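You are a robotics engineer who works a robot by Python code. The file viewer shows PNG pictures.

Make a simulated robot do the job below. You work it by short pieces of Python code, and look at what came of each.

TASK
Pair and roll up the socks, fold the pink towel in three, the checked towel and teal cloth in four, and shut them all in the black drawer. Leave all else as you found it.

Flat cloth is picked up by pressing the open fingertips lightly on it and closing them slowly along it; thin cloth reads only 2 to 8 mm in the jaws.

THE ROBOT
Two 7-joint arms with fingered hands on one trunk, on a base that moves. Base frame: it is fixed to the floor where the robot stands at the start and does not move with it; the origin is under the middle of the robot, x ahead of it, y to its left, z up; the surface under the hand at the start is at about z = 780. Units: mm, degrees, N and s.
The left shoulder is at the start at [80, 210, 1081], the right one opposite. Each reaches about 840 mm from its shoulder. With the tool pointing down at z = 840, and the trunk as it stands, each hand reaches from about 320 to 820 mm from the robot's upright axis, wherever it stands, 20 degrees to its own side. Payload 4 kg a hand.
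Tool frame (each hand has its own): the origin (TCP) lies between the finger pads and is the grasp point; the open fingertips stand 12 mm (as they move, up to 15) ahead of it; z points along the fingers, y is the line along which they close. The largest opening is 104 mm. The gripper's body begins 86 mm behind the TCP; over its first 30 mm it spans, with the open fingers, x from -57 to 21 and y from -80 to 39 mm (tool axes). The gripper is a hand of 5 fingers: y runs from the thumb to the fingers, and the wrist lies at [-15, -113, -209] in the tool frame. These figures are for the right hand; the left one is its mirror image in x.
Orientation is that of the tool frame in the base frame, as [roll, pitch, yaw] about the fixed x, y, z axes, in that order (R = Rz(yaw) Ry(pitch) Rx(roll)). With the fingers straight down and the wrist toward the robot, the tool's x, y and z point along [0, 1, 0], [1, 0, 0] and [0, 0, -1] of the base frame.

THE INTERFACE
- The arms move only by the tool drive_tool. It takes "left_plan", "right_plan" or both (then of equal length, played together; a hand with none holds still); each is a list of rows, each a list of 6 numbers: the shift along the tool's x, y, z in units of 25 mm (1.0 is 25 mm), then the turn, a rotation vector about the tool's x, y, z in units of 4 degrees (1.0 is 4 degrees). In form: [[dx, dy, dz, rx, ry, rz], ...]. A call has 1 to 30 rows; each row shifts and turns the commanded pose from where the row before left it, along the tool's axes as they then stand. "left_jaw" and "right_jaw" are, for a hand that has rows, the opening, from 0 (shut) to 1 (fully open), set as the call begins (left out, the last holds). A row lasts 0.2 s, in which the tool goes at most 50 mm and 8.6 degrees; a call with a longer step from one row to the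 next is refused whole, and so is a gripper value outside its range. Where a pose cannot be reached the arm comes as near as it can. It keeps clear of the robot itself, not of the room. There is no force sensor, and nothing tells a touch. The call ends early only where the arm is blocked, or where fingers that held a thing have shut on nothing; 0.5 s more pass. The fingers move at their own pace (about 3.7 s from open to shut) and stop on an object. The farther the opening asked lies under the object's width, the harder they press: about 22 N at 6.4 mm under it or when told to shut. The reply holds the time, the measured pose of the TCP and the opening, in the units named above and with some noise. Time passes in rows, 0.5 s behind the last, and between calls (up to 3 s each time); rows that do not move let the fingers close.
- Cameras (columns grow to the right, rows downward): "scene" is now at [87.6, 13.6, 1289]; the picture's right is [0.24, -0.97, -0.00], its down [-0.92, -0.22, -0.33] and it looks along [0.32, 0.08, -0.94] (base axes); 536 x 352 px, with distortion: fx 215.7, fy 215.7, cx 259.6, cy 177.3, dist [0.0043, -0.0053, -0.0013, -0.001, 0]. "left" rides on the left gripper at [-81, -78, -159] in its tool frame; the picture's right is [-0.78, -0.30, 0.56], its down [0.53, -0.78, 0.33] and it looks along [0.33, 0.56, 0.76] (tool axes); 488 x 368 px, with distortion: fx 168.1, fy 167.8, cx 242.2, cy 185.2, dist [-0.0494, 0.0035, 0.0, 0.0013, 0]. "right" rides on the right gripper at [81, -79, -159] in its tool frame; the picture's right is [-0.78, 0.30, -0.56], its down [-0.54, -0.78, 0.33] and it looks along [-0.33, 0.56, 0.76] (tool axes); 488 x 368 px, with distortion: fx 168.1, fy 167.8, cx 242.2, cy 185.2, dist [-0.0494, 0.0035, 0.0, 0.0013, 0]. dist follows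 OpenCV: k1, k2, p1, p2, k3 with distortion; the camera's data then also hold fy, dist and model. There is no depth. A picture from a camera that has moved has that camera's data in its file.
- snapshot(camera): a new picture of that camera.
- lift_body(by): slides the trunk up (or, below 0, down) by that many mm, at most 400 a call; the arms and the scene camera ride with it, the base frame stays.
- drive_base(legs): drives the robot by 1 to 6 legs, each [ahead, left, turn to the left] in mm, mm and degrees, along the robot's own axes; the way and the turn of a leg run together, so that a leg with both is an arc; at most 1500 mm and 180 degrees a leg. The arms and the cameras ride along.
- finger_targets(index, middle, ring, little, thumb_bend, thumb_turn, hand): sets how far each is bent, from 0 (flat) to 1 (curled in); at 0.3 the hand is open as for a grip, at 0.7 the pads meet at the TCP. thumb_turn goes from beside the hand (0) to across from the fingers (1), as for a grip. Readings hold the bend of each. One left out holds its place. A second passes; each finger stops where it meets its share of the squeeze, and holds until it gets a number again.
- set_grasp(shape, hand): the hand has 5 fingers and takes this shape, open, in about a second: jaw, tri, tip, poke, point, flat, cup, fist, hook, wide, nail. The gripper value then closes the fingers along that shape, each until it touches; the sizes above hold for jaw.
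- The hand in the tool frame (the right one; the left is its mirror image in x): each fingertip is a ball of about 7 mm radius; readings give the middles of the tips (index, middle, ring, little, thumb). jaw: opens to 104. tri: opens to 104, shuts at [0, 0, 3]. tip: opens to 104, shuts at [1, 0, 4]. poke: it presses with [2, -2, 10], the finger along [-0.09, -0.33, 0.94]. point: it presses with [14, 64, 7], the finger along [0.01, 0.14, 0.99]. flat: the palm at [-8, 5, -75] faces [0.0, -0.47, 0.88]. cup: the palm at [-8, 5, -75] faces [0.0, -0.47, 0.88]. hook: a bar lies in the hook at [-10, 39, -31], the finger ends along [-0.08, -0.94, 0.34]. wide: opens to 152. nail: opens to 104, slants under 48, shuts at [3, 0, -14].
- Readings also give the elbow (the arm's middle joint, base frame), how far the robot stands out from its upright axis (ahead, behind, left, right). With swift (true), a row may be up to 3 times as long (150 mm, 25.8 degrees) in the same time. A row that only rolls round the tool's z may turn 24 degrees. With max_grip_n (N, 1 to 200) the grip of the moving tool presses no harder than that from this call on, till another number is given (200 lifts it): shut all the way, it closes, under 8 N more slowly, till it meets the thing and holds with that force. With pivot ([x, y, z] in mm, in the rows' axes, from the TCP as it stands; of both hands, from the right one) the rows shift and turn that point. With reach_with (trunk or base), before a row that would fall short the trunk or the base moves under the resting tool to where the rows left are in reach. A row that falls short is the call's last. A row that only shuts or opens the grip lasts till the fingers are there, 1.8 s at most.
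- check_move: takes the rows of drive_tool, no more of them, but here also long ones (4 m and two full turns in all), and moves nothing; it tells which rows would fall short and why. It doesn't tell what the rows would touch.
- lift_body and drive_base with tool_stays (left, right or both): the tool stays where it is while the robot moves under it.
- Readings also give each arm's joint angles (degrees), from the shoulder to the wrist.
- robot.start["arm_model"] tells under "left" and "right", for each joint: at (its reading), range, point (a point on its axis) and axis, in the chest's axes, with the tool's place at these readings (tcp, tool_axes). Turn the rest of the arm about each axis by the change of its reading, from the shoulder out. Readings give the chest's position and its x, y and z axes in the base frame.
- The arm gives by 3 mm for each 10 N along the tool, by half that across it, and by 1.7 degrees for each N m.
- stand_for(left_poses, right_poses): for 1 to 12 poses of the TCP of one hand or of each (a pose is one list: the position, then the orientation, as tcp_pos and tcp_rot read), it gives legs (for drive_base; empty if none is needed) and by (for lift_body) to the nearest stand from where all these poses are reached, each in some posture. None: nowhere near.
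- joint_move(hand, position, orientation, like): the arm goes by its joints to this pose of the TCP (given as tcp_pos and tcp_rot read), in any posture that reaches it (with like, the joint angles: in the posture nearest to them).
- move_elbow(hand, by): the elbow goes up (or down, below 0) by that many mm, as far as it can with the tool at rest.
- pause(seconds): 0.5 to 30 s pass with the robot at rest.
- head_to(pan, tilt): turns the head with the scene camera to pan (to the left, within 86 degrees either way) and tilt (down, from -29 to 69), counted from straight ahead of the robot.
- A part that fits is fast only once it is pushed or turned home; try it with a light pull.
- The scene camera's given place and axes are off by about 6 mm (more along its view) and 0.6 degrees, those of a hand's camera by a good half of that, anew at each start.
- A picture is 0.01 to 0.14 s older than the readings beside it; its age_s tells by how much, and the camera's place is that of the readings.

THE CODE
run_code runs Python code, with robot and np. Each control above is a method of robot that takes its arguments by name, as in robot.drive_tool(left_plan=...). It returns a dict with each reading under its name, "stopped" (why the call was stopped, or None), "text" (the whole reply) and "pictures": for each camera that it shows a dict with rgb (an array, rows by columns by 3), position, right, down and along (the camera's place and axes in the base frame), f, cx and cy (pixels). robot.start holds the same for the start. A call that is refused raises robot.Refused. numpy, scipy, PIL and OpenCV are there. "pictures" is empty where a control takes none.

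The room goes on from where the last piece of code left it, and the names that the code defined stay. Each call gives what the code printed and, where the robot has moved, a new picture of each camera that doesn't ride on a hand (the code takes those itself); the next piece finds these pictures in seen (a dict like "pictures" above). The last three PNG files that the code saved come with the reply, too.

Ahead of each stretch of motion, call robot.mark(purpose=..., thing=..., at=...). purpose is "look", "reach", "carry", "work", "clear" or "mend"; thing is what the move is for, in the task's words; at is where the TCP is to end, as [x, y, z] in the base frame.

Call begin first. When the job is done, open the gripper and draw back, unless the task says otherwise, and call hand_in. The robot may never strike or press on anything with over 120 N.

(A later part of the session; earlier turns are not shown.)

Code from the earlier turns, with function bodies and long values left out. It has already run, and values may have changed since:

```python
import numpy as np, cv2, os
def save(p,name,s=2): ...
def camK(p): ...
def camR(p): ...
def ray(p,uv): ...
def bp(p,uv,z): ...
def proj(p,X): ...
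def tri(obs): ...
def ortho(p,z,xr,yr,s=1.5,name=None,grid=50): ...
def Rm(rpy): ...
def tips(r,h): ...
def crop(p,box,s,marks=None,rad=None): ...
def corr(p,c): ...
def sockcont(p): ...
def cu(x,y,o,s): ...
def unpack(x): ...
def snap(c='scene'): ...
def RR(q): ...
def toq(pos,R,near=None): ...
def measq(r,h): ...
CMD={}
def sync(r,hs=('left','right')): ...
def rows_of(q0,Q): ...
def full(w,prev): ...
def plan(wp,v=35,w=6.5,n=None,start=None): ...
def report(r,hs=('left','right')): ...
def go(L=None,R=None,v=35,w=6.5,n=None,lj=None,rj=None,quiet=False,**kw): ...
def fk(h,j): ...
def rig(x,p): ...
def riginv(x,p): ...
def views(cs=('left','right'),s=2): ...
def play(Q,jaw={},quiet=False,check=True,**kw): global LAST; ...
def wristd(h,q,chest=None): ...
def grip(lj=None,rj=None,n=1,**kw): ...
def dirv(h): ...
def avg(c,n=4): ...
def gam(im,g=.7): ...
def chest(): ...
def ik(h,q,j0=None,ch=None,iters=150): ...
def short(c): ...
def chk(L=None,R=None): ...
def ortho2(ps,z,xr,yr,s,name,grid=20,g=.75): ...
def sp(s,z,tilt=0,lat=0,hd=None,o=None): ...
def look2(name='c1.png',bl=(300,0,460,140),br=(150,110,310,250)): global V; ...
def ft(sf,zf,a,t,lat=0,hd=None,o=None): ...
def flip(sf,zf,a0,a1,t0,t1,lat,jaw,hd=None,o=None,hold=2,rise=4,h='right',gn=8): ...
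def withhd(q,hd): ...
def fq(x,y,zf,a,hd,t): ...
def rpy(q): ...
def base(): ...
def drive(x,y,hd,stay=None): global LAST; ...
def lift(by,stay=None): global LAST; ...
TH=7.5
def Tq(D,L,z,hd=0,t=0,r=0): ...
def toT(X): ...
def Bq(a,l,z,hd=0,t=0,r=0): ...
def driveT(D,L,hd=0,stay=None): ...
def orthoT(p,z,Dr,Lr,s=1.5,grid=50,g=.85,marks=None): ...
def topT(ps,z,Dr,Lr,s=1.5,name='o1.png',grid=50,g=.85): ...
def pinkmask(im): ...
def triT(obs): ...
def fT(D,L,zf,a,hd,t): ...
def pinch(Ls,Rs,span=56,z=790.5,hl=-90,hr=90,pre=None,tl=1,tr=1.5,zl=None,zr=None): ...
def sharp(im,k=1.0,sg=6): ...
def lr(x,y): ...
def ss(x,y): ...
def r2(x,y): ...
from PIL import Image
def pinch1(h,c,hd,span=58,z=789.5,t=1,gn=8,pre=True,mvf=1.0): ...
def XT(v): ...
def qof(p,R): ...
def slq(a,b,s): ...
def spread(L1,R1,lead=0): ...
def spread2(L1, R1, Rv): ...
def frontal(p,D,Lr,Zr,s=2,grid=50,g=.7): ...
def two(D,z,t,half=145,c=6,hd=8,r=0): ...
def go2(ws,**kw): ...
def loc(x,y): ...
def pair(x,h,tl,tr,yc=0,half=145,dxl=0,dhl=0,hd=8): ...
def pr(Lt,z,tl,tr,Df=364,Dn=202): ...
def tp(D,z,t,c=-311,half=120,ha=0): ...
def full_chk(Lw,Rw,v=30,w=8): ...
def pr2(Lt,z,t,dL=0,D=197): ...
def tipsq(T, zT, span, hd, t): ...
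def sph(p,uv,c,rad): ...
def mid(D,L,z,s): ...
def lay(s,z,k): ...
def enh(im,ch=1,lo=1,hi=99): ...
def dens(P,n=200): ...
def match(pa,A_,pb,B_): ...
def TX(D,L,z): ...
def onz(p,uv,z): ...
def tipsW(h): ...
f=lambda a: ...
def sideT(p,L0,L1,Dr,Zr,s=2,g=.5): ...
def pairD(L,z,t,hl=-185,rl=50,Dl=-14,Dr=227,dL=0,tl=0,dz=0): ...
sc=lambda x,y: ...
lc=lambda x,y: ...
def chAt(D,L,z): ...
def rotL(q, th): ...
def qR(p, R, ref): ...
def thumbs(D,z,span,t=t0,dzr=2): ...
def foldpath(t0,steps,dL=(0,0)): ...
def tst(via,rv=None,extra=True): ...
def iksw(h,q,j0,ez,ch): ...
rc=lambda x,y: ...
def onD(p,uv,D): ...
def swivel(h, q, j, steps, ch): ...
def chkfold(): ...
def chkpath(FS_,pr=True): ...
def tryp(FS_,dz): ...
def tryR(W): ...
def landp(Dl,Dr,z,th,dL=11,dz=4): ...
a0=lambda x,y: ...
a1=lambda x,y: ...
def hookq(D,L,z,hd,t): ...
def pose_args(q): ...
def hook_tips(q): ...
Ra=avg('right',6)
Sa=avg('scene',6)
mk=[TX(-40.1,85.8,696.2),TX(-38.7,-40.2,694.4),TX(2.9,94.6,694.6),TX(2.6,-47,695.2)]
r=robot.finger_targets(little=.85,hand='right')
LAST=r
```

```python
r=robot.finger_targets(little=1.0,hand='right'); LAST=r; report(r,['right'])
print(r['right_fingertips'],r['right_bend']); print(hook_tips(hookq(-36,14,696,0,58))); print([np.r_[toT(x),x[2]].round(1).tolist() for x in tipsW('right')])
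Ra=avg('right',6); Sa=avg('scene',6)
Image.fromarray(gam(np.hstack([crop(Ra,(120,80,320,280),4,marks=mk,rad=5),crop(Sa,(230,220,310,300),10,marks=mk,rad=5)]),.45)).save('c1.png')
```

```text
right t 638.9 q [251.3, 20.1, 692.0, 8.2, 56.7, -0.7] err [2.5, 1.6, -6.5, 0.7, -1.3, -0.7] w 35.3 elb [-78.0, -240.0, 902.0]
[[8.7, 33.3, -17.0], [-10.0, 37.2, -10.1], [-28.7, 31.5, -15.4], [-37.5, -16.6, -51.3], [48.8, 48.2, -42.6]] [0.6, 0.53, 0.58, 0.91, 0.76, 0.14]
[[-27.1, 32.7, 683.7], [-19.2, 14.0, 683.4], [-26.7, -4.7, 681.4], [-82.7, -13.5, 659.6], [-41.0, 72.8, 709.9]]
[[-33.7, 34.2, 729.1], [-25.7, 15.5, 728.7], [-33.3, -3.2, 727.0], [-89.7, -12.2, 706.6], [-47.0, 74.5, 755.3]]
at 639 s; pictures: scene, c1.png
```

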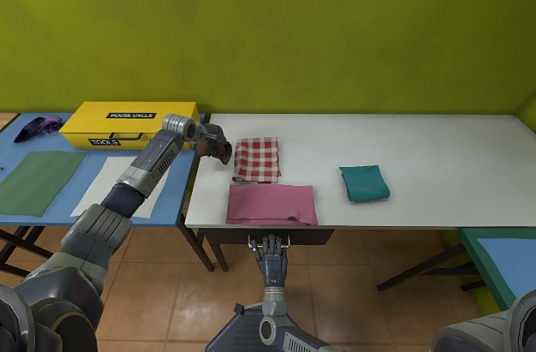

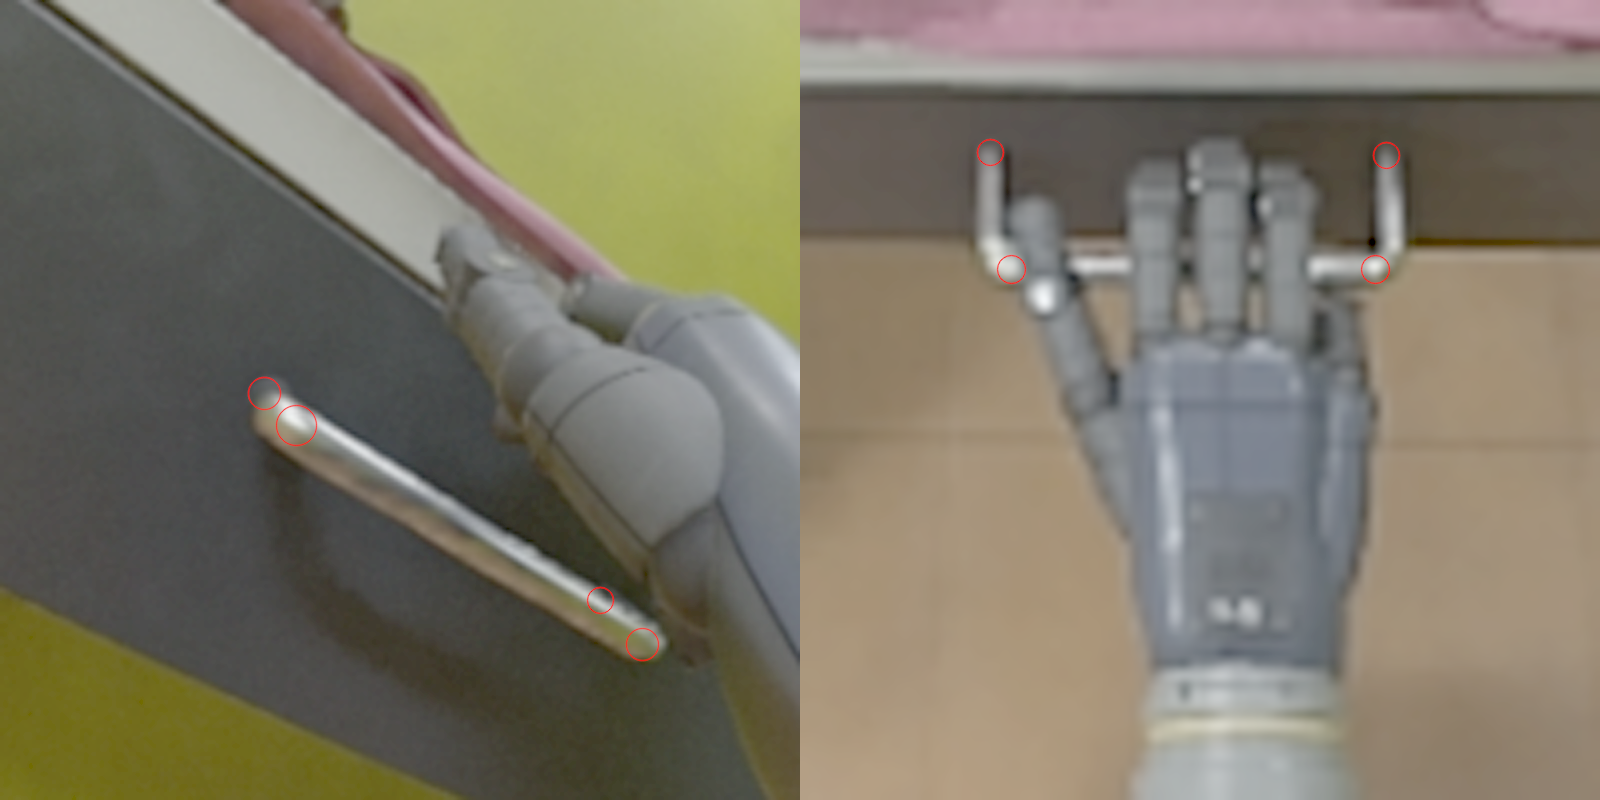

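```python
sync(LAST,['right'])
robot.mark(purpose="reach",thing="black drawer",at=[float(x) for x in hookq(-36,12,698,0,58)[:3]])
go(R=[hookq(-36,12,728,0,58),hookq(-36,12,698,0,58)],v=[9,9])
print(LAST['right_fingertips'],[np.r_[toT(x),x[2]].round(1).tolist() for x in tipsW('right')])
e=measq(LAST,'right')-CMD['right']
if np.abs(e[:3]).max()<4:
    robot.mark(purpose="work",thing="black drawer",at=[float(x) for x in hookq(-300,12,698,0,58)[:3]])
    go(R=hookq(-90,12,698,0,58),v=9)
    print(LAST['right_fingertips'],[np.r_[toT(x),x[2]].round(1).tolist() for x in tipsW('right')])
Ra=avg('right',4); Sa=avg('scene',4)
Image.fromarray(gam(np.hstack([crop(Ra,(20,20,400,340),2.5),crop(Sa,(180,190,380,350),5)]),.45)).save('c1.png')
```

```text
right t 640.5 q [258.5, 18.0, 648.1, 7.7, 57.9, -0.0] err [-0.5, 0.2, -0.4, 0.2, -0.1, -0.0] w 35.3 elb [-7.0, -218.0, 896.0]
[[8.7, 33.3, -17.0], [-10.0, 37.2, -10.1], [-28.7, 31.5, -15.4], [-37.9, -10.3, -67.3], [48.8, 48.2, -42.6]] [[-27.6, 30.9, 685.3], [-19.6, 12.3, 685.0], [-27.1, -6.5, 683.0], [-93.2, -15.9, 675.1], [-41.5, 71.0, 711.6]]
right t 642.4 q [210.6, 12.0, 647.0, 7.1, 57.1, 0.2] err [5.1, 1.2, -1.5, -0.4, -0.9, 0.2] w 35.3 elb [-23.0, -228.0, 896.0]
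[[7.6, 34.3, -16.3], [-10.0, 37.2, -10.1], [-27.4, 33.6, -15.4], [-37.9, -10.3, -67.3], [48.8, 48.2, -42.6]] [[-74.2, 30.0, 684.7], [-67.4, 12.4, 683.7], [-73.9, -5.0, 683.5], [-141.4, -15.2, 674.8], [-88.6, 71.2, 710.7]]
at 642 s; pictures: scene, c1.png
```

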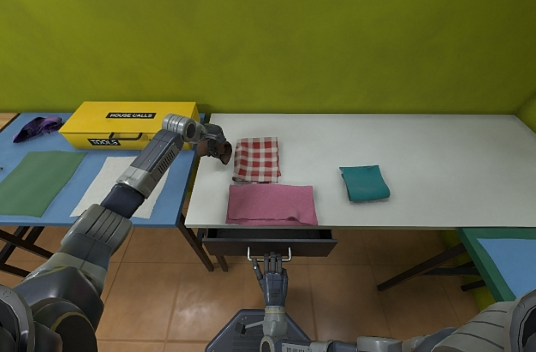

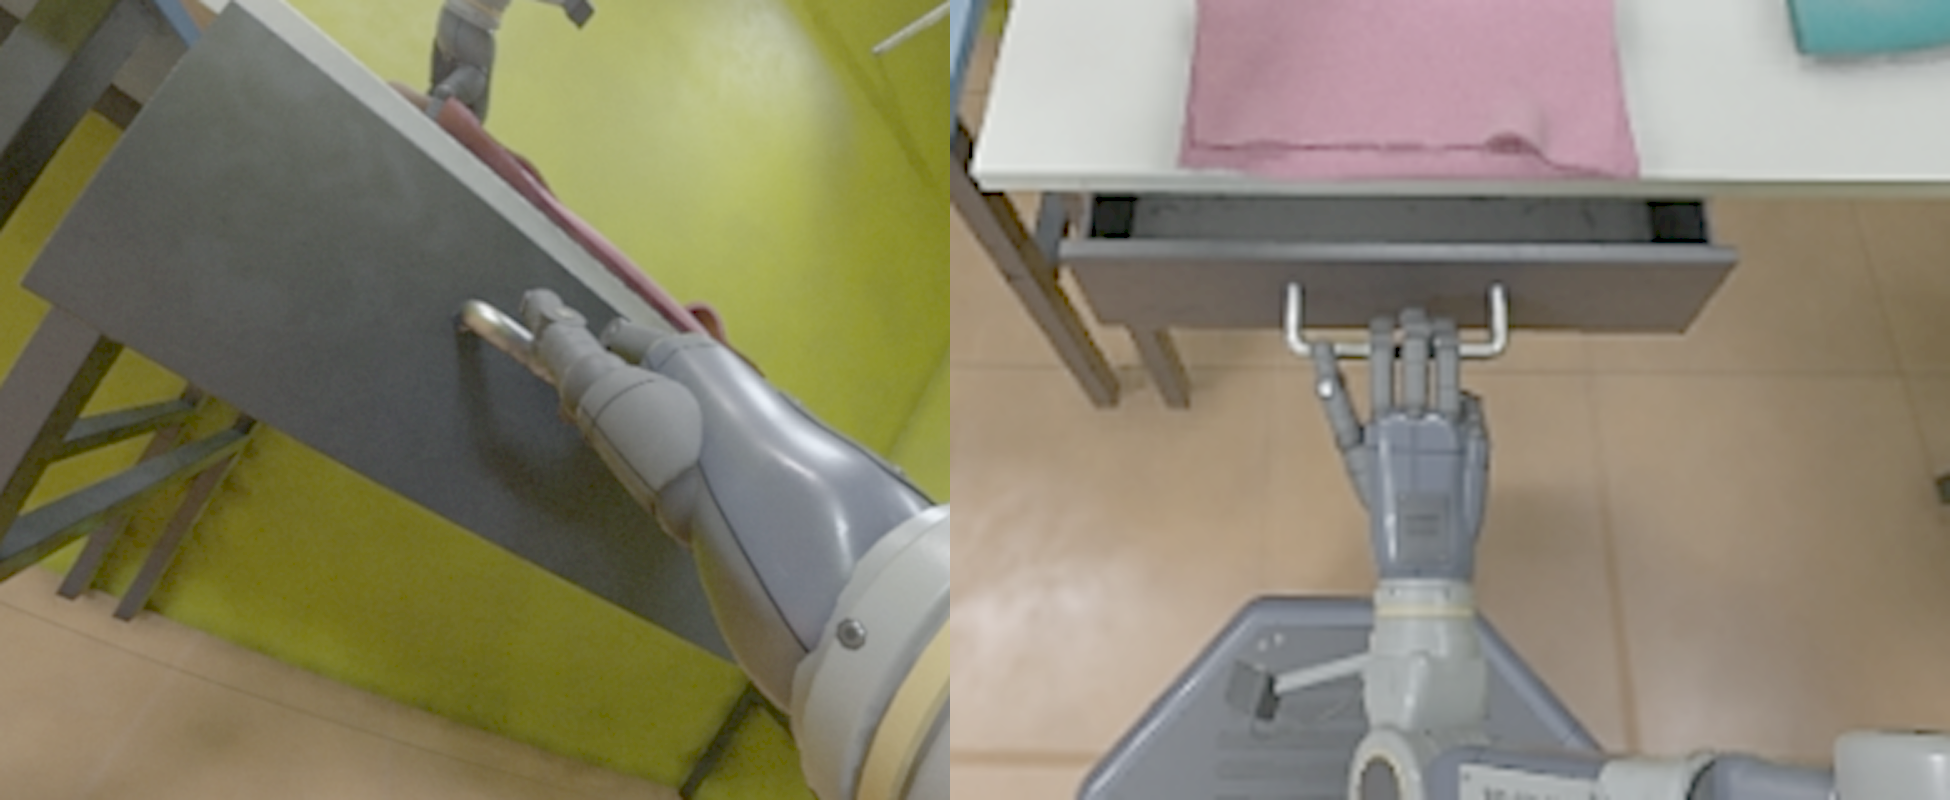

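```python
r=robot.drive_base(legs=[[-150.,0.,0.]]); LAST=r; print(r['stopped'],r['robot x, y, heading']); sync(r); report(r)
print(toT(np.array(LAST['robot x, y, heading'])),LAST['right_fingertips'],[np.r_[toT(x),x[2]].round(1).tolist() for x in tipsW('right')])
Ra=avg('right',4); Sa=avg('scene',6)
Image.fromarray(gam(crop(Sa,(160,130,400,330),5),.45)).save('c1.png')
```

```text
None [-276.1, -25.0, 7.4]
left t 648.3 q [384.4, 228.5, 859.7, -10.3, 5.1, 0.0] err [0.0, 0.0, 0.0, 0.0, 0.0, 0.0] w 23.4 elb [-34.0, 339.0, 1018.0]
right t 648.3 q [63.3, -7.2, 647.1, 7.2, 57.2, 0.2] err [0.0, 0.0, 0.0, 0.0, 0.0, 0.0] w 35.3 elb [-169.0, -247.0, 896.0]
[-566.50298055   49.36580827] [[7.6, 34.3, -16.3], [-10.0, 37.2, -10.1], [-27.4, 33.6, -15.4], [-37.9, -10.3, -67.3], [48.8, 48.2, -42.6]] [[-222.8, 30.2, 684.8], [-216.0, 12.6, 683.8], [-222.5, -4.8, 683.6], [-289.9, -15.1, 674.8], [-237.3, 71.4, 710.8]]
at 648 s; pictures: scene, c1.png
```

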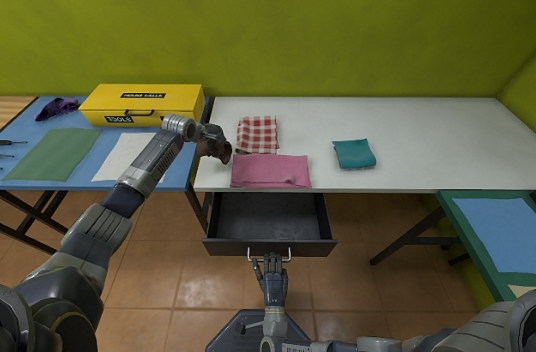

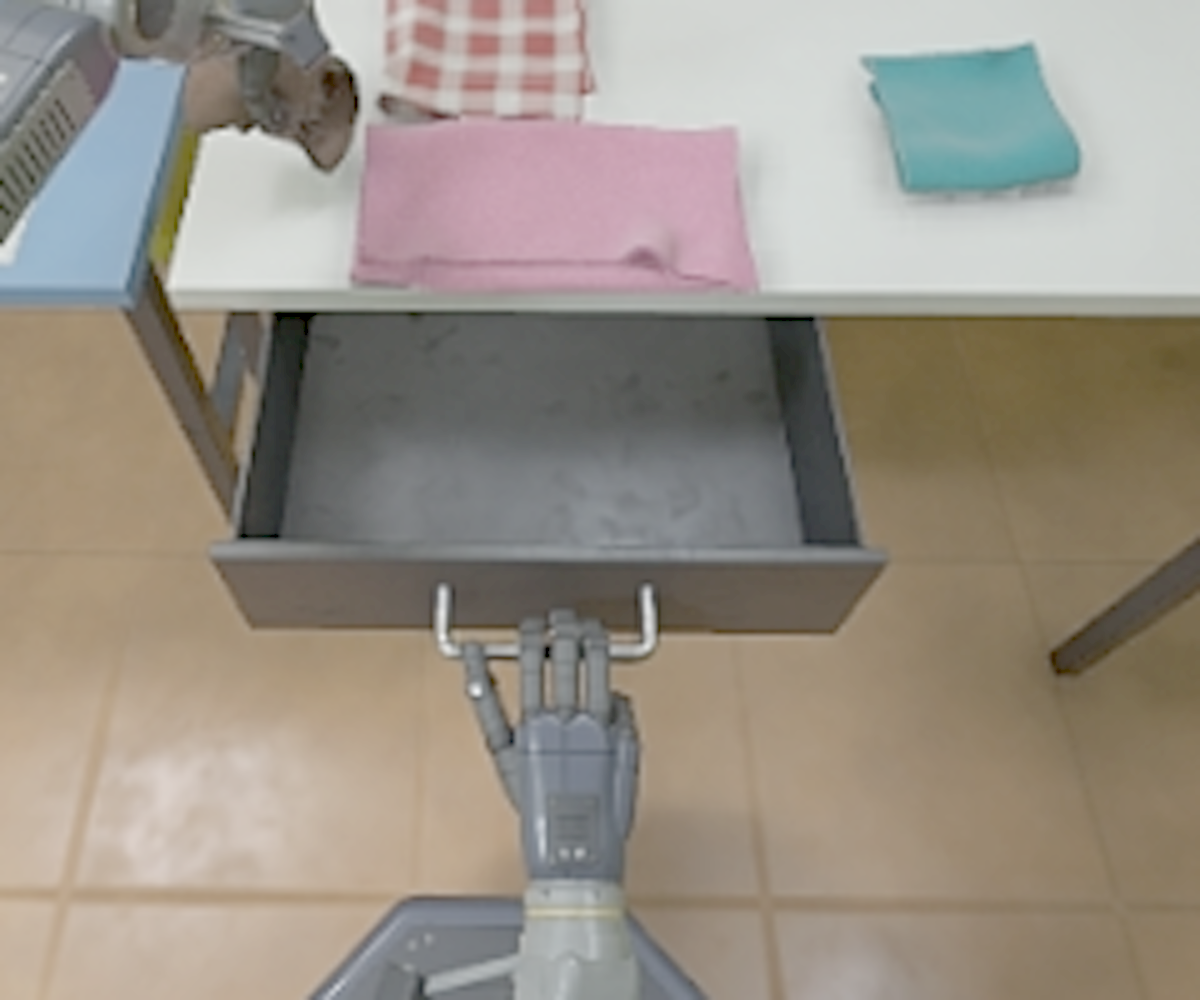

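```python
s5=lambda x,y: cu(x,y,(160,130),5)
print('front top',[onz(Sa,s5(*u),752) for u in [(210,552),(887,558),(240,538),(858,546)]])
print('side rims',[onz(Sa,s5(*u),740) for u in [(240,535),(275,315),(856,540),(815,320)]])
for z in (612,618,625): print('floor',z,[onz(Sa,s5(*u),z) for u in [(280,535),(308,316),(803,542),(767,320)]])
q=CMD['right']
for d in (30,50,70,90):
    q2=q.copy(); q2[:2]-=d*dirv(TH); print(d,end=' '); tryR([q2])
```

```text
front top [array([-187.4,  243.3,  752. ]), array([-188.7, -195.9,  752. ]), array([-177.8,  225.2,  752. ]), array([-180.7, -178.7,  752. ])]
side rims [array([-170.8,  228.7,  740. ]), array([  5.6, 229.3, 740. ]), array([-171.8, -182.2,  740. ]), array([   3.4, -184.7,  740. ])]
floor 612 [array([-118.1,  230. ,  612. ]), array([ 90. , 232.3, 612. ]), array([-121.3, -183.2,  612. ]), array([  88. , -184.7,  612. ])]
floor 618 [array([-120.6,  228.7,  618. ]), array([ 86. , 230.9, 618. ]), array([-123.7, -181.5,  618. ]), array([  84., -183.,  618.])]
floor 625 [array([-123.4,  227.2,  625. ]), array([ 81.3, 229.4, 625. ]), array([-126.6, -179.5,  625. ]), array([  79.4, -181. ,  625. ])]
30 2 every row is in reach
50 3 every row is in reach
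70 4 every row is in reach
90 5 every row is in reach
at 648 s; pictures: scene
```

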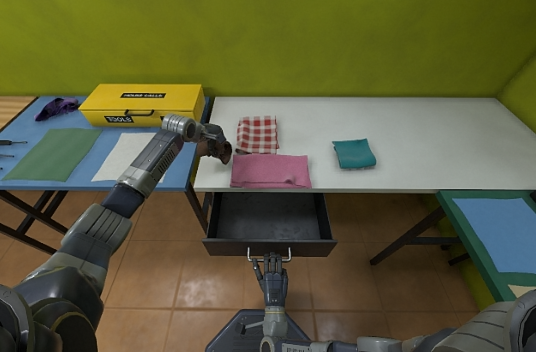

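```python
q0=CMD['right'].copy(); q0[:2]-=5*dirv(TH)   # the aim stands 5 mm behind the loaded hand
CMD['right']=q0.copy()
for d in (45,90):
    q2=q0.copy(); q2[:2]-=d*dirv(TH); r=go(R=q2,v=10)
    e=measq(LAST,'right')-CMD['right']; print(d,round(float(np.dot(e[:2],dirv(TH))),1),LAST['right_fingertips'][:3])
    if np.dot(e[:2],dirv(TH))>9: break
print([np.r_[toT(x),x[2]].round(1).tolist() for x in tipsW('right')],LAST['right_joint angles'])
Sa=avg('scene',6)
Image.fromarray(gam(crop(Sa,(160,130,400,330),5),.45)).save('c1.png')
```

```text
right t 649.7 q [22.8, -11.7, 645.4, 7.0, 56.4, 0.4] err [9.1, 2.0, -1.7, -0.2, -0.8, 0.2] w 35.3 elb [-165.0, -246.0, 896.0]
45 9.3 [[8.2, 35.9, -15.5], [-10.0, 37.2, -10.1], [-27.8, 33.8, -14.7]]
[[-261.4, 31.6, 683.9], [-256.3, 13.4, 681.9], [-262.1, -4.4, 681.6], [-330.3, -14.2, 673.9], [-277.1, 72.1, 709.3]] [-31.1, 0.2, -65.7, 36.6, 93.6, 96.9, -36.5]
at 650 s; pictures: scene, c1.png
```

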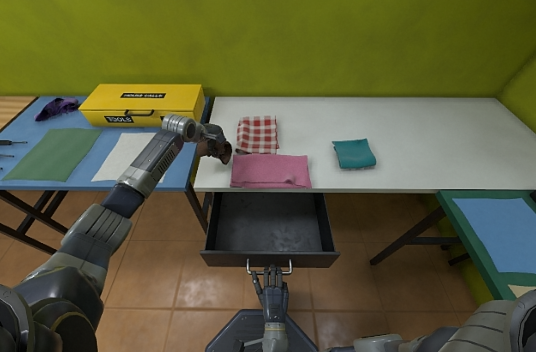

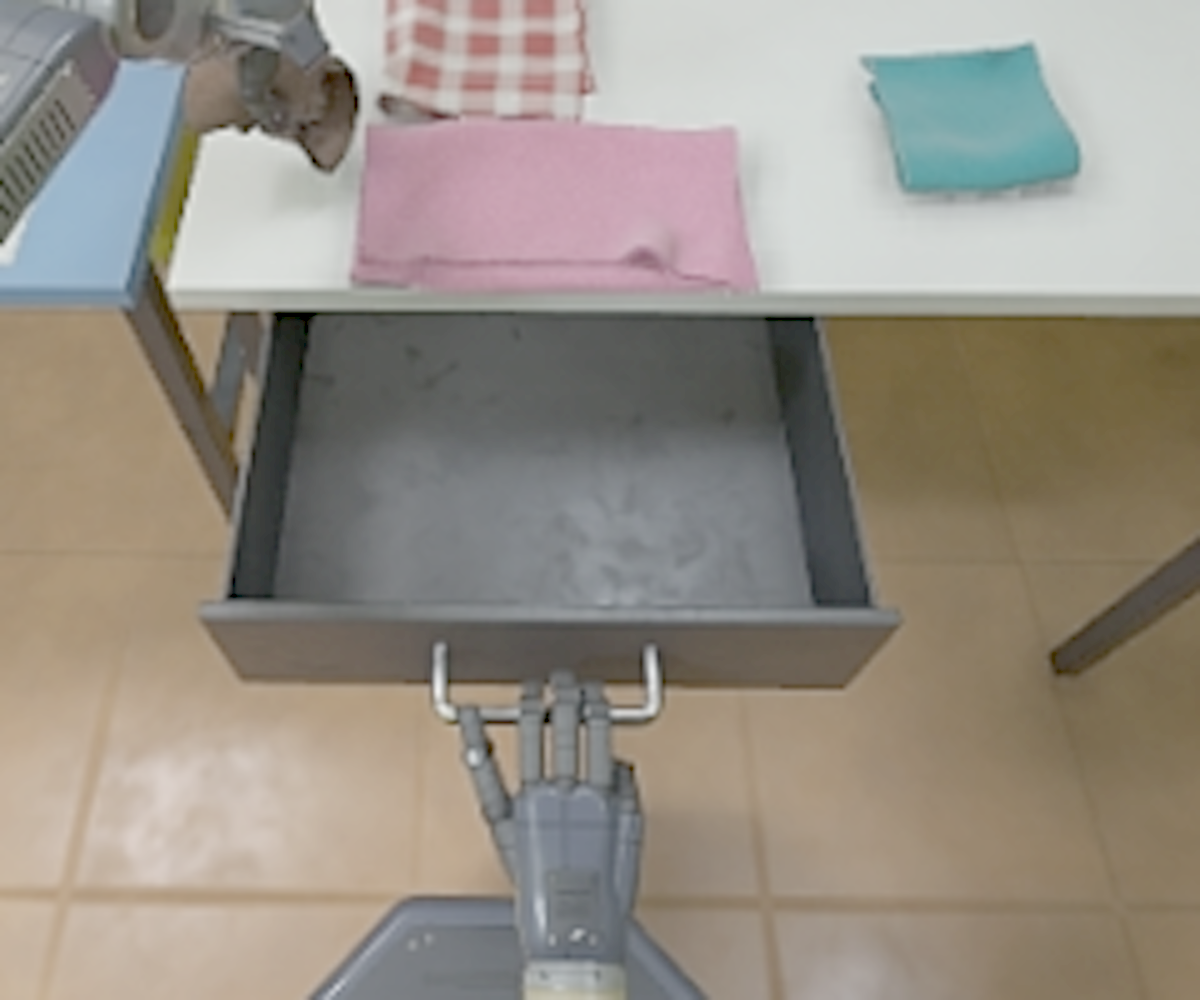

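```python
p0=toT(measq(LAST,'right'))[0]
q2=CMD['right'].copy(); q2[:2]-=7*dirv(TH); r=go(R=q2,n=3)
print(toT(measq(LAST,'right'))[0]-p0,[np.r_[toT(x),x[2]].round(1).tolist() for x in tipsW('right')],LAST['right_fingertips'][:3])
Sb=avg('scene',6)
Image.fromarray(gam(np.hstack([crop(Sa,(290,230,350,290),12),crop(Sb,(290,230,350,290),12)]),.45)).save('c1.png')
def edgerow(S):
    g=S['rgb'][244:260,300:325].astype(float).mean((1,2)); return g.round()
print(edgerow(Sa),edgerow(Sb),sep='\n')
```

```text
right t 650.5 q [15.1, -12.5, 645.1, 7.0, 56.4, 0.2] err [8.3, 2.1, -2.0, -0.2, -0.8, -0.0] w 35.3 elb [-162.0, -244.0, 896.0]
-7.738546386354358 [[-269.2, 31.8, 683.6], [-264.0, 13.6, 681.7], [-269.8, -4.1, 681.3], [-338.1, -13.9, 673.7], [-284.7, 72.5, 708.9]] [[8.2, 35.9, -15.5], [-10.0, 37.2, -10.1], [-27.8, 33.8, -14.7]]
[49. 49. 49. 49. 48. 50. 51. 47. 72. 72. 41. 26. 27. 28. 27. 28.]
[50. 50. 50. 50. 50. 50. 49. 50. 52. 48. 61. 69. 69. 24. 27. 28.]
at 651 s; pictures: scene, c1.png
```

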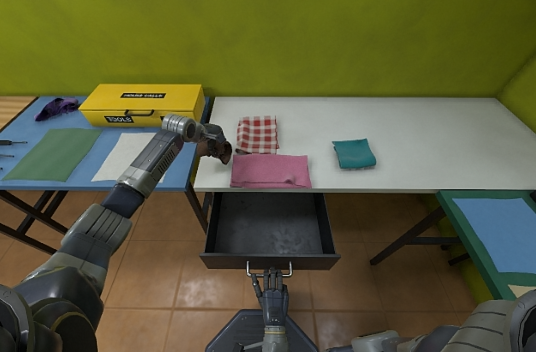

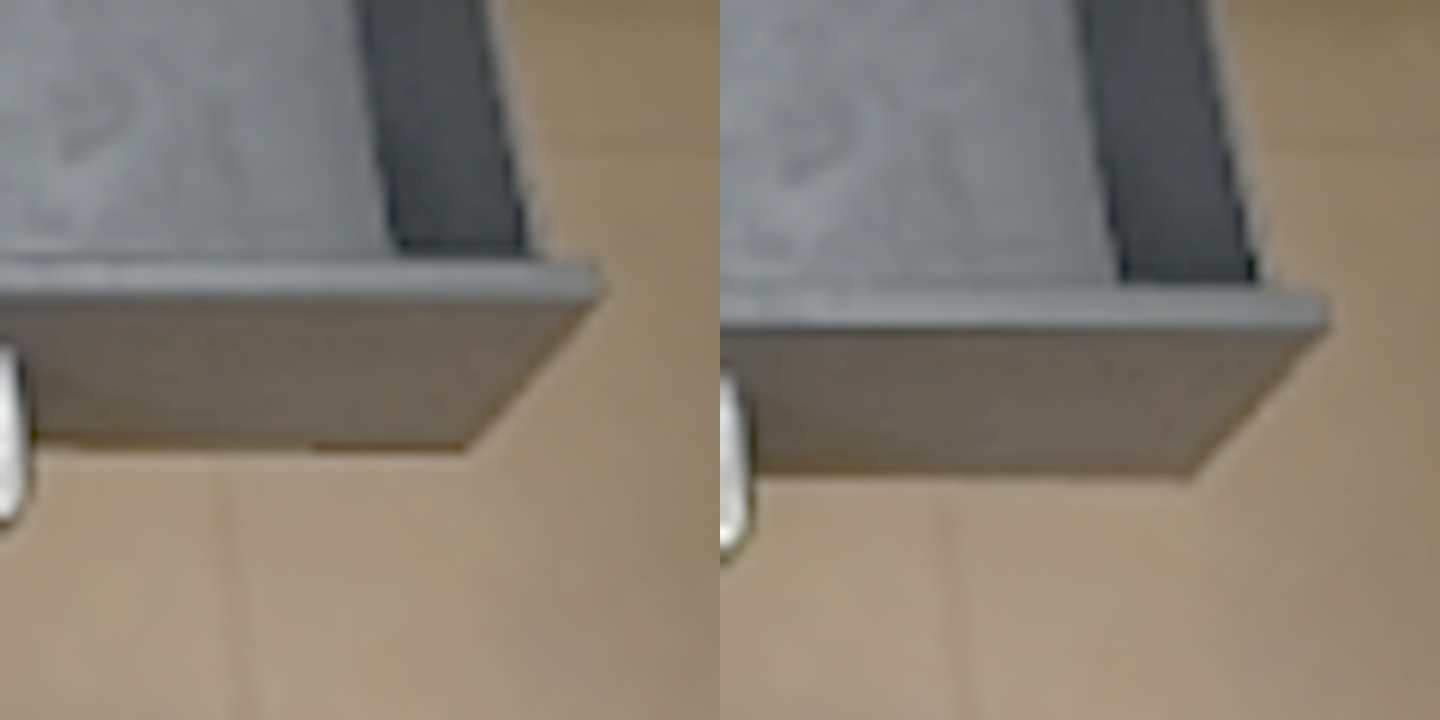

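```python
for d in (22,22):
    q2=CMD['right'].copy(); q2[:2]-=d*dirv(TH); r=go(R=q2,n=3)
    e=measq(LAST,'right')-CMD['right']; print(d,round(float(np.dot(e[:2],dirv(TH))),1),LAST['right_fingertips'][:3])
    if np.dot(e[:2],dirv(TH))>12: break
print([np.r_[toT(x),x[2]].round(1).tolist() for x in tipsW('right')],LAST['right_joint angles'])
Sa=avg('scene',6)
Image.fromarray(gam(crop(Sa,(160,130,400,330),5),.45)).save('c1.png')
topT([Sa],790,(-40,420),(-420,260),2,'o1.png',g=.6)
```

```text
right t 651.7 q [-7.2, -15.2, 645.3, 7.0, 56.4, 0.2] err [7.8, 2.3, -1.8, -0.2, -0.8, -0.0] w 35.3 elb [-150.0, -232.0, 896.0]
22 8.1 [[8.3, 35.1, -16.2], [-10.0, 37.2, -10.1], [-27.8, 33.8, -14.7]]
right t 652.6 q [-29.9, -18.2, 645.1, 7.1, 56.4, 0.2] err [6.9, 2.2, -2.0, -0.1, -0.8, -0.0] w 35.3 elb [-143.0, -214.0, 897.0]
22 7.2 [[8.3, 35.1, -16.2], [-10.0, 37.2, -10.1], [-27.8, 33.8, -14.7]]
[[-315.6, 32.2, 683.3], [-309.4, 13.9, 681.7], [-315.2, -3.9, 681.3], [-383.4, -13.8, 673.7], [-330.2, 72.7, 708.9]] [-56.8, 5.8, -71.5, 34.0, 123.0, 110.7, -32.8]
at 653 s; pictures: scene, c1.png, o1.png
```

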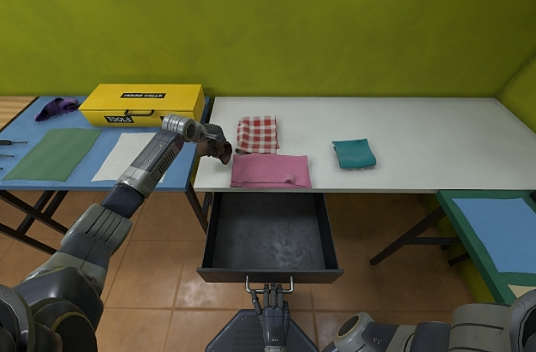

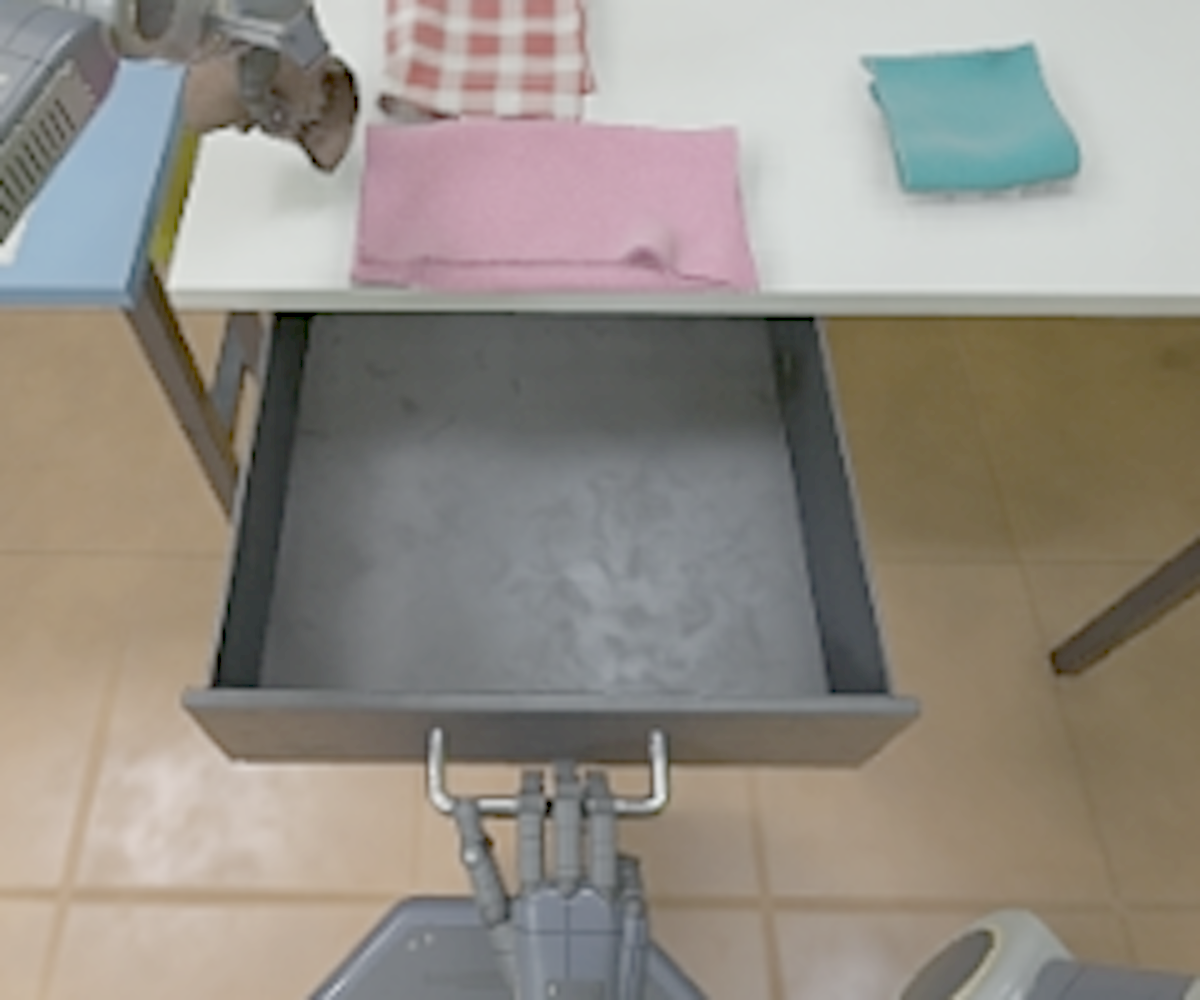

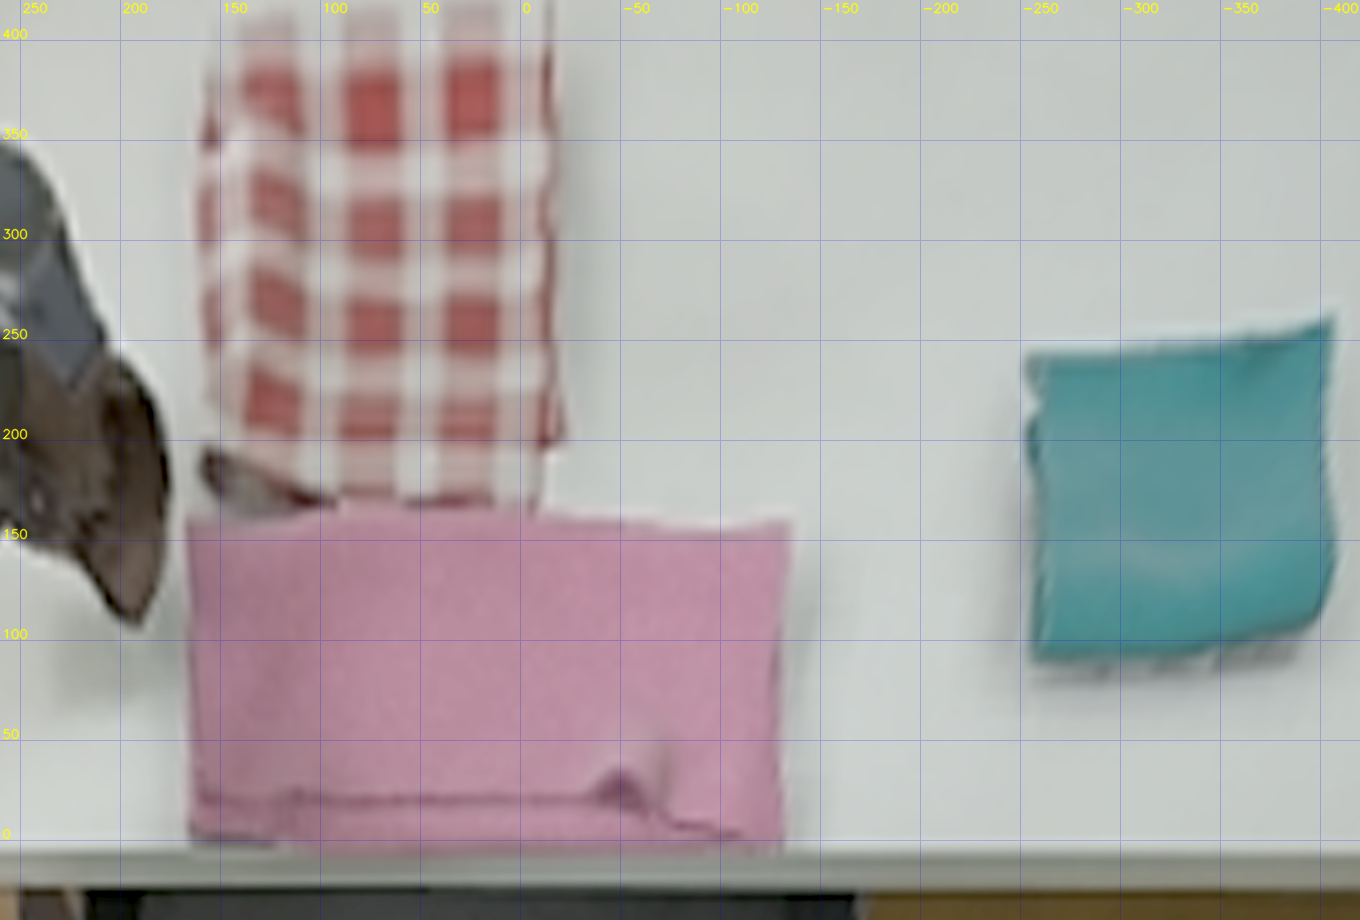

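```python
qr=CMD['right'].copy(); Dr,Lr=toT(qr)
Rw=[Tq(Dr+12,Lr,qr[2]+6,0,57),Tq(Dr+10,Lr-3,qr[2]+50,0,56),Tq(Dr+15,-20,790,10,45),Tq(-200,-75,840,22,30)]
Lw=[Tq(105,212,861,-17,5),Tq(55,205,862,-15,3),Tq(-80,175,850,-10,-6),Tq(-195,142,800,-6,-15)]
robot.mark(purpose="carry",thing="socks",at=[float(x) for x in Tq(-208,138,638)[:3]])
if full_chk(Lw,Rw,[10,22,30,30],7):
    go(L=Lw,R=Rw,v=[10,22,30,30],w=7)
print(LAST['left_joint angles'],LAST['right_joint angles'],LAST['left_fingertips'])
Sa=avg('scene',6); La=avg('left',8); Ra=avg('right',8)
Image.fromarray(gam(crop(Sa,(160,130,400,330),5),.4)).save('c1.png')
Image.fromarray(gam(np.hstack([crop(La,(0,0,488,368),2),crop(Ra,(0,0,488,368),2)]),.4)).save('c2.png')
```

```text
14 every row is in reach
left t 655.9 q [79.8, 113.4, 800.4, 1.5, -14.9, 0.1] err [-0.3, -1.9, 0.4, 0.0, 0.1, 0.1] w 23.4 elb [-212.0, 267.0, 906.0]
right t 655.9 q [107.5, -100.4, 840.3, 30.0, 30.0, -0.1] err [4.0, 0.1, 0.3, 0.5, -0.0, -0.1] w 35.6 elb [-212.0, -469.0, 1021.0]
[58.5, 14.8, -89.7, 112.0, 4.6, -92.1, 28.9] [-75.1, -51.1, 28.1, 122.3, 134.4, 28.3, -103.1] [[-6.1, 17.8, 4.3], [11.2, 17.9, 4.0], [27.2, 11.5, -0.7], [42.2, 14.4, -12.4], [-0.4, -21.0, 2.8]]
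at 656 s; pictures: scene, c1.png, c2.png
```

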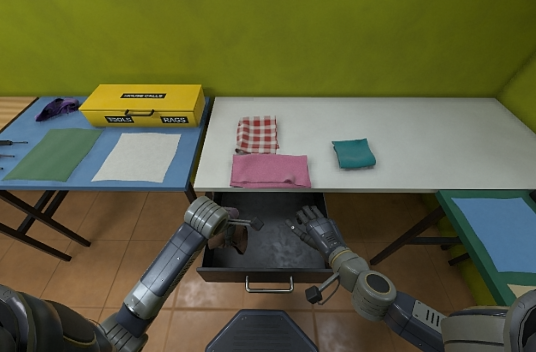

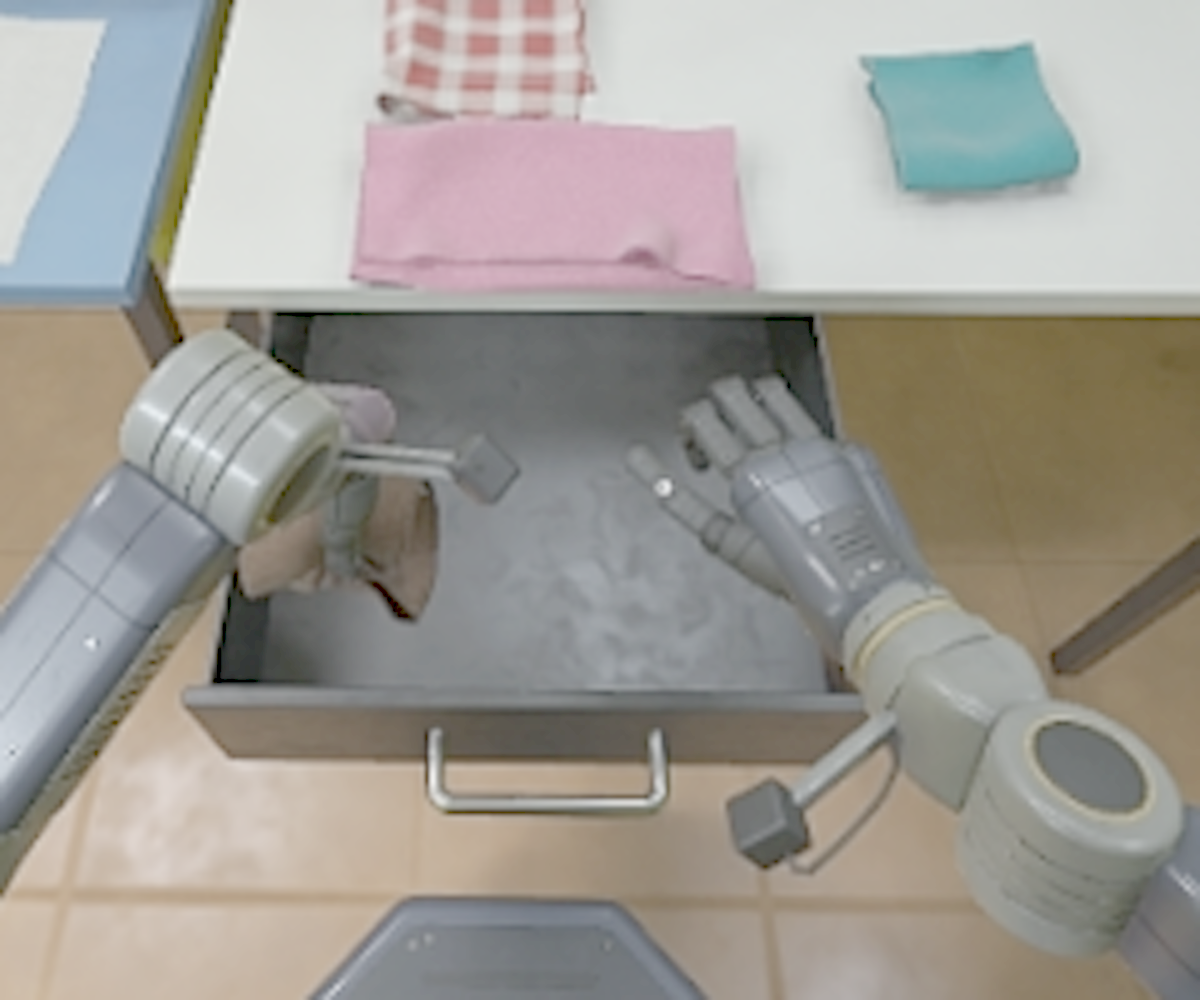

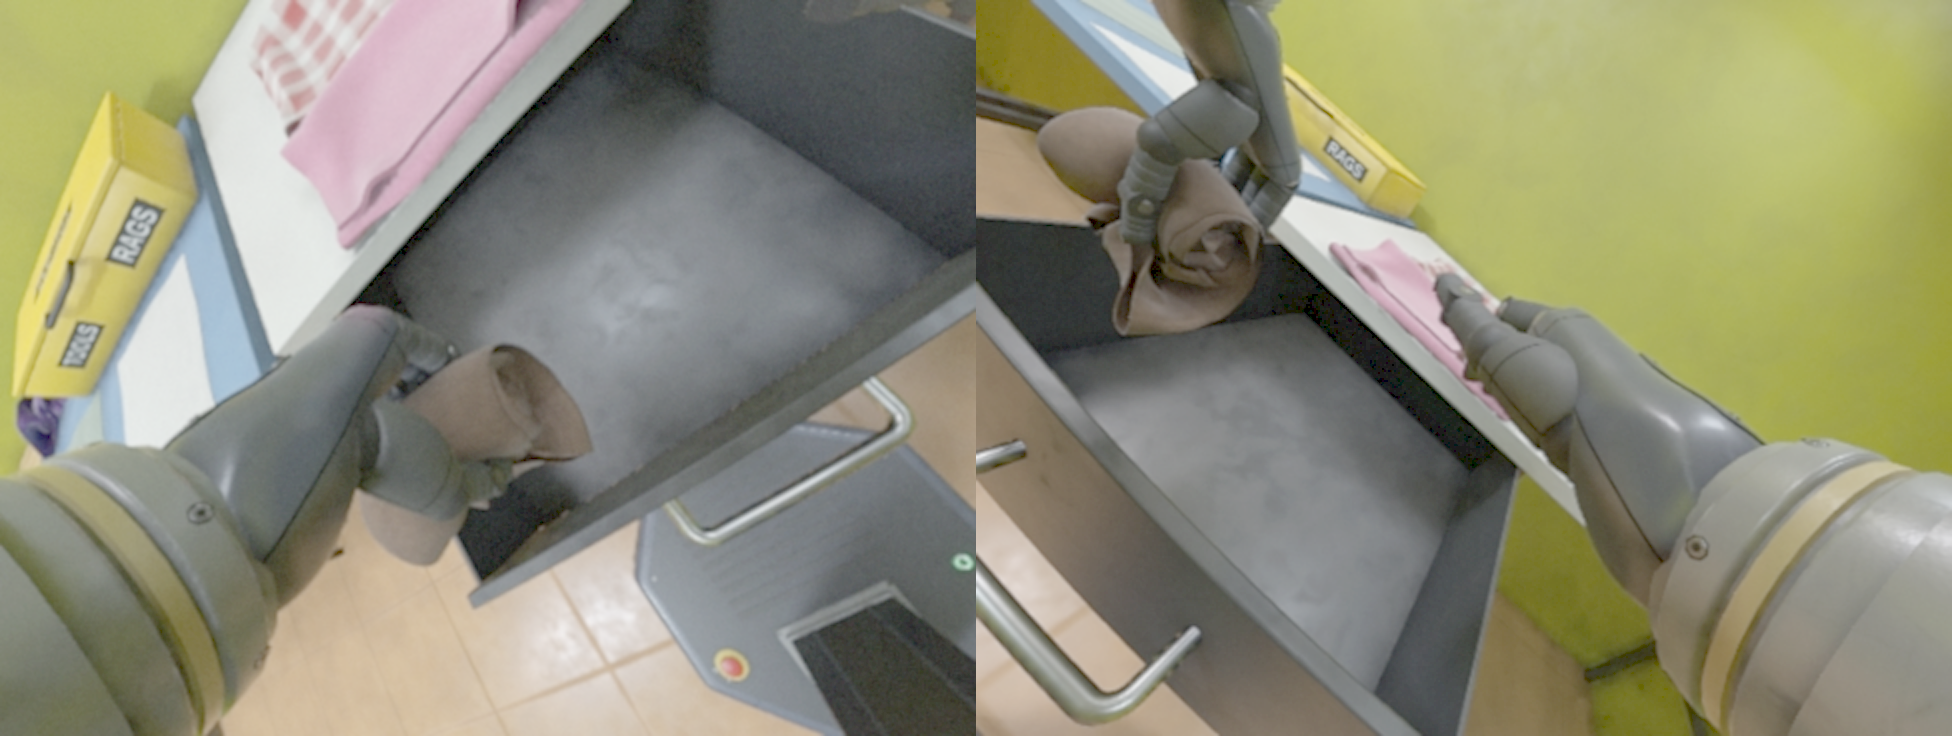

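```python
sync(LAST,['right'])
l2=lambda x,y: cu(x,y,(0,0),2); r2=lambda x,y: cu(x-976,y,(0,0),2)
print('back right',triT([(La,l2(603,55)),(Ra,r2(1470,470))]),triT([(Sa,s5(767,320)),(Ra,r2(1470,470))]))
print('back left',triT([(Sa,s5(308,316)),(Ra,r2(1305,313))]))
print('right floor edge'); match(La,[l2(700,100),l2(850,192),l2(940,250)],Ra,[r2(1470,470),r2(1425,585),r2(1375,692)])
print('front top right/left',triT([(Sa,s5(185,700)),(La,l2(473,605))]),triT([(Sa,s5(218,688)),(La,l2(482,580))]))
print('flap corner',triT([(La,l2(592,453)),(Ra,r2(1120,333))]))
print('left bulge',triT([(La,l2(420,560)),(Ra,r2(1042,140))]),triT([(Sa,s5(243,590)),(Ra,r2(1042,140))]))
Image.fromarray(np.hstack([orthoT(p_,622,(-300,120),(-220,260),1.4,50,.4) for p_ in (Sa,La,Ra)])).save('o1.png')
```

```text
back right (array([ 139.1, -174.2,  605.4]), array([3.2, 1.7])) (array([  47. , -161.6,  672.4]), array([1.6, 2.3]))
back left (array([ 84.4, 213.7, 638.3]), array([3.9, 5.7]))
right floor edge
(array([   3.3, -193. ,  585.4]), array([0.1, 0.1]))
(array([-178.8, -188.1,  598.8]), array([0., 0.]))
(array([-250. , -141.4,  690.3]), array([11.6,  9.6]))
front top right/left (array([-278.4,  243.9,  744.4]), array([0. , 0.1])) (array([-268.7,  227.3,  741.3]), array([0.7, 1.4]))
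flap corner (array([-236.8,  105.3,  760. ]), array([0.7, 1. ]))
left bulge (array([-234.7,  203.7,  816.9]), array([0.2, 0.3])) (array([-236.8,  200.8,  818.3]), array([0.2, 0.6]))
at 656 s; pictures: none, as the robot has not moved
```

```python
ims=[orthoT(p_,622,(-300,160),(-230,270),1.3,50,.38) for p_ in (Sa,La,Ra)]
Image.fromarray(np.hstack(ims)).save('o2.png'); print(ims[0].shape)
```

```text
(598, 651, 3)
at 656 s; pictures: o2.png
```

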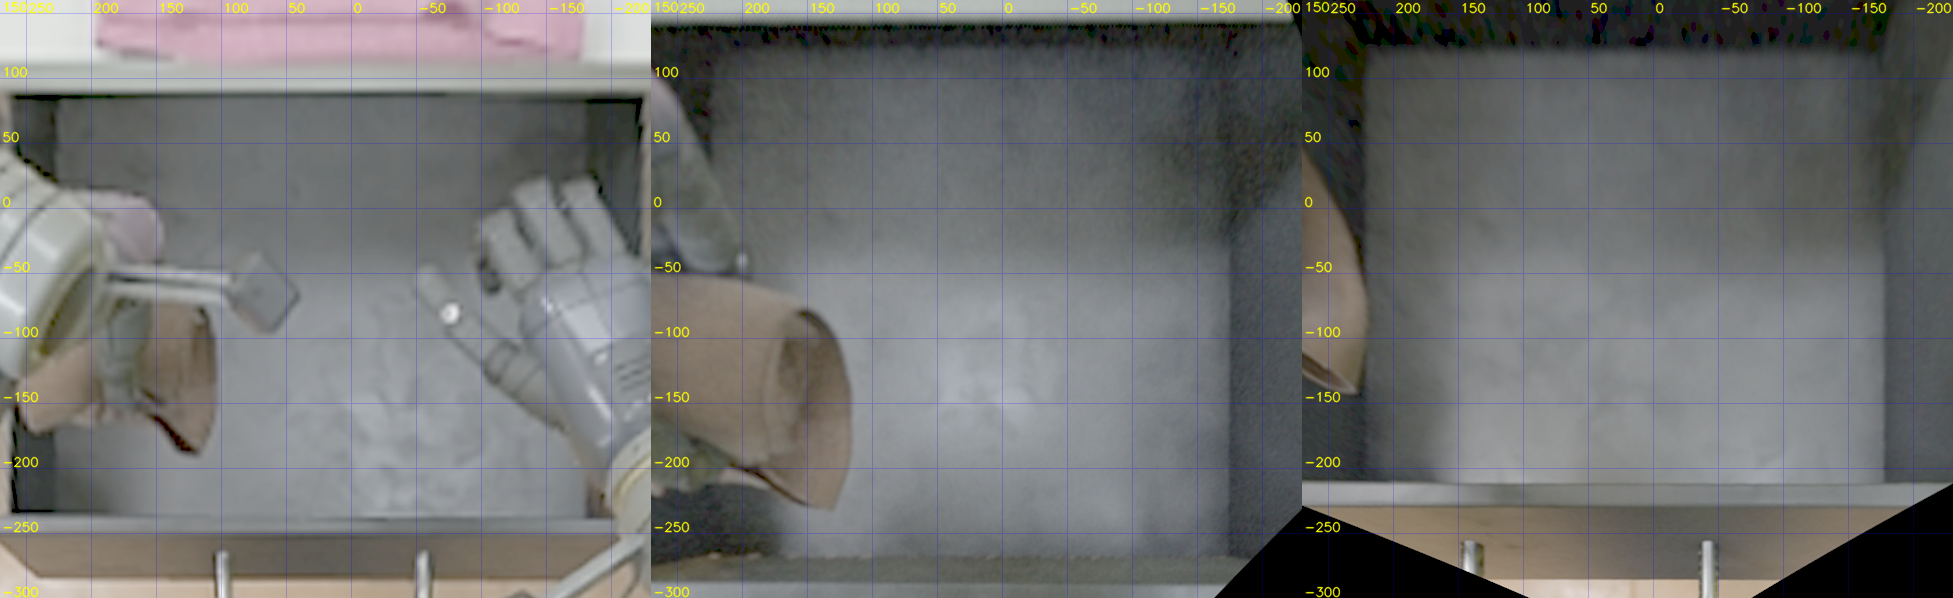

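```python
go(L=[Tq(-203,143,720,-5,-15),Tq(-207,143,660,-4,-14),Tq(-207,143,638,-4,-12)],v=[30,22,10],w=6)
print(LAST['left_fingertips'])
La=avg('left',4); Ra=avg('right',4)
Image.fromarray(gam(np.hstack([crop(La,(120,100,400,340),3),crop(Ra,(0,60,280,300),3)]),.4)).save('c2.png')
```

```text
left t 658.4 q [67.3, 113.7, 637.9, 3.5, -12.1, 0.3] err [-0.8, -1.1, -0.1, -0.0, -0.1, 0.3] w 23.1 elb [-238.0, 303.0, 918.0]
[[-6.1, 17.8, 4.3], [11.2, 17.9, 4.0], [27.2, 11.5, -0.7], [42.2, 14.4, -12.4], [-0.4, -21.0, 2.8]]
at 659 s; pictures: scene, c2.png
```

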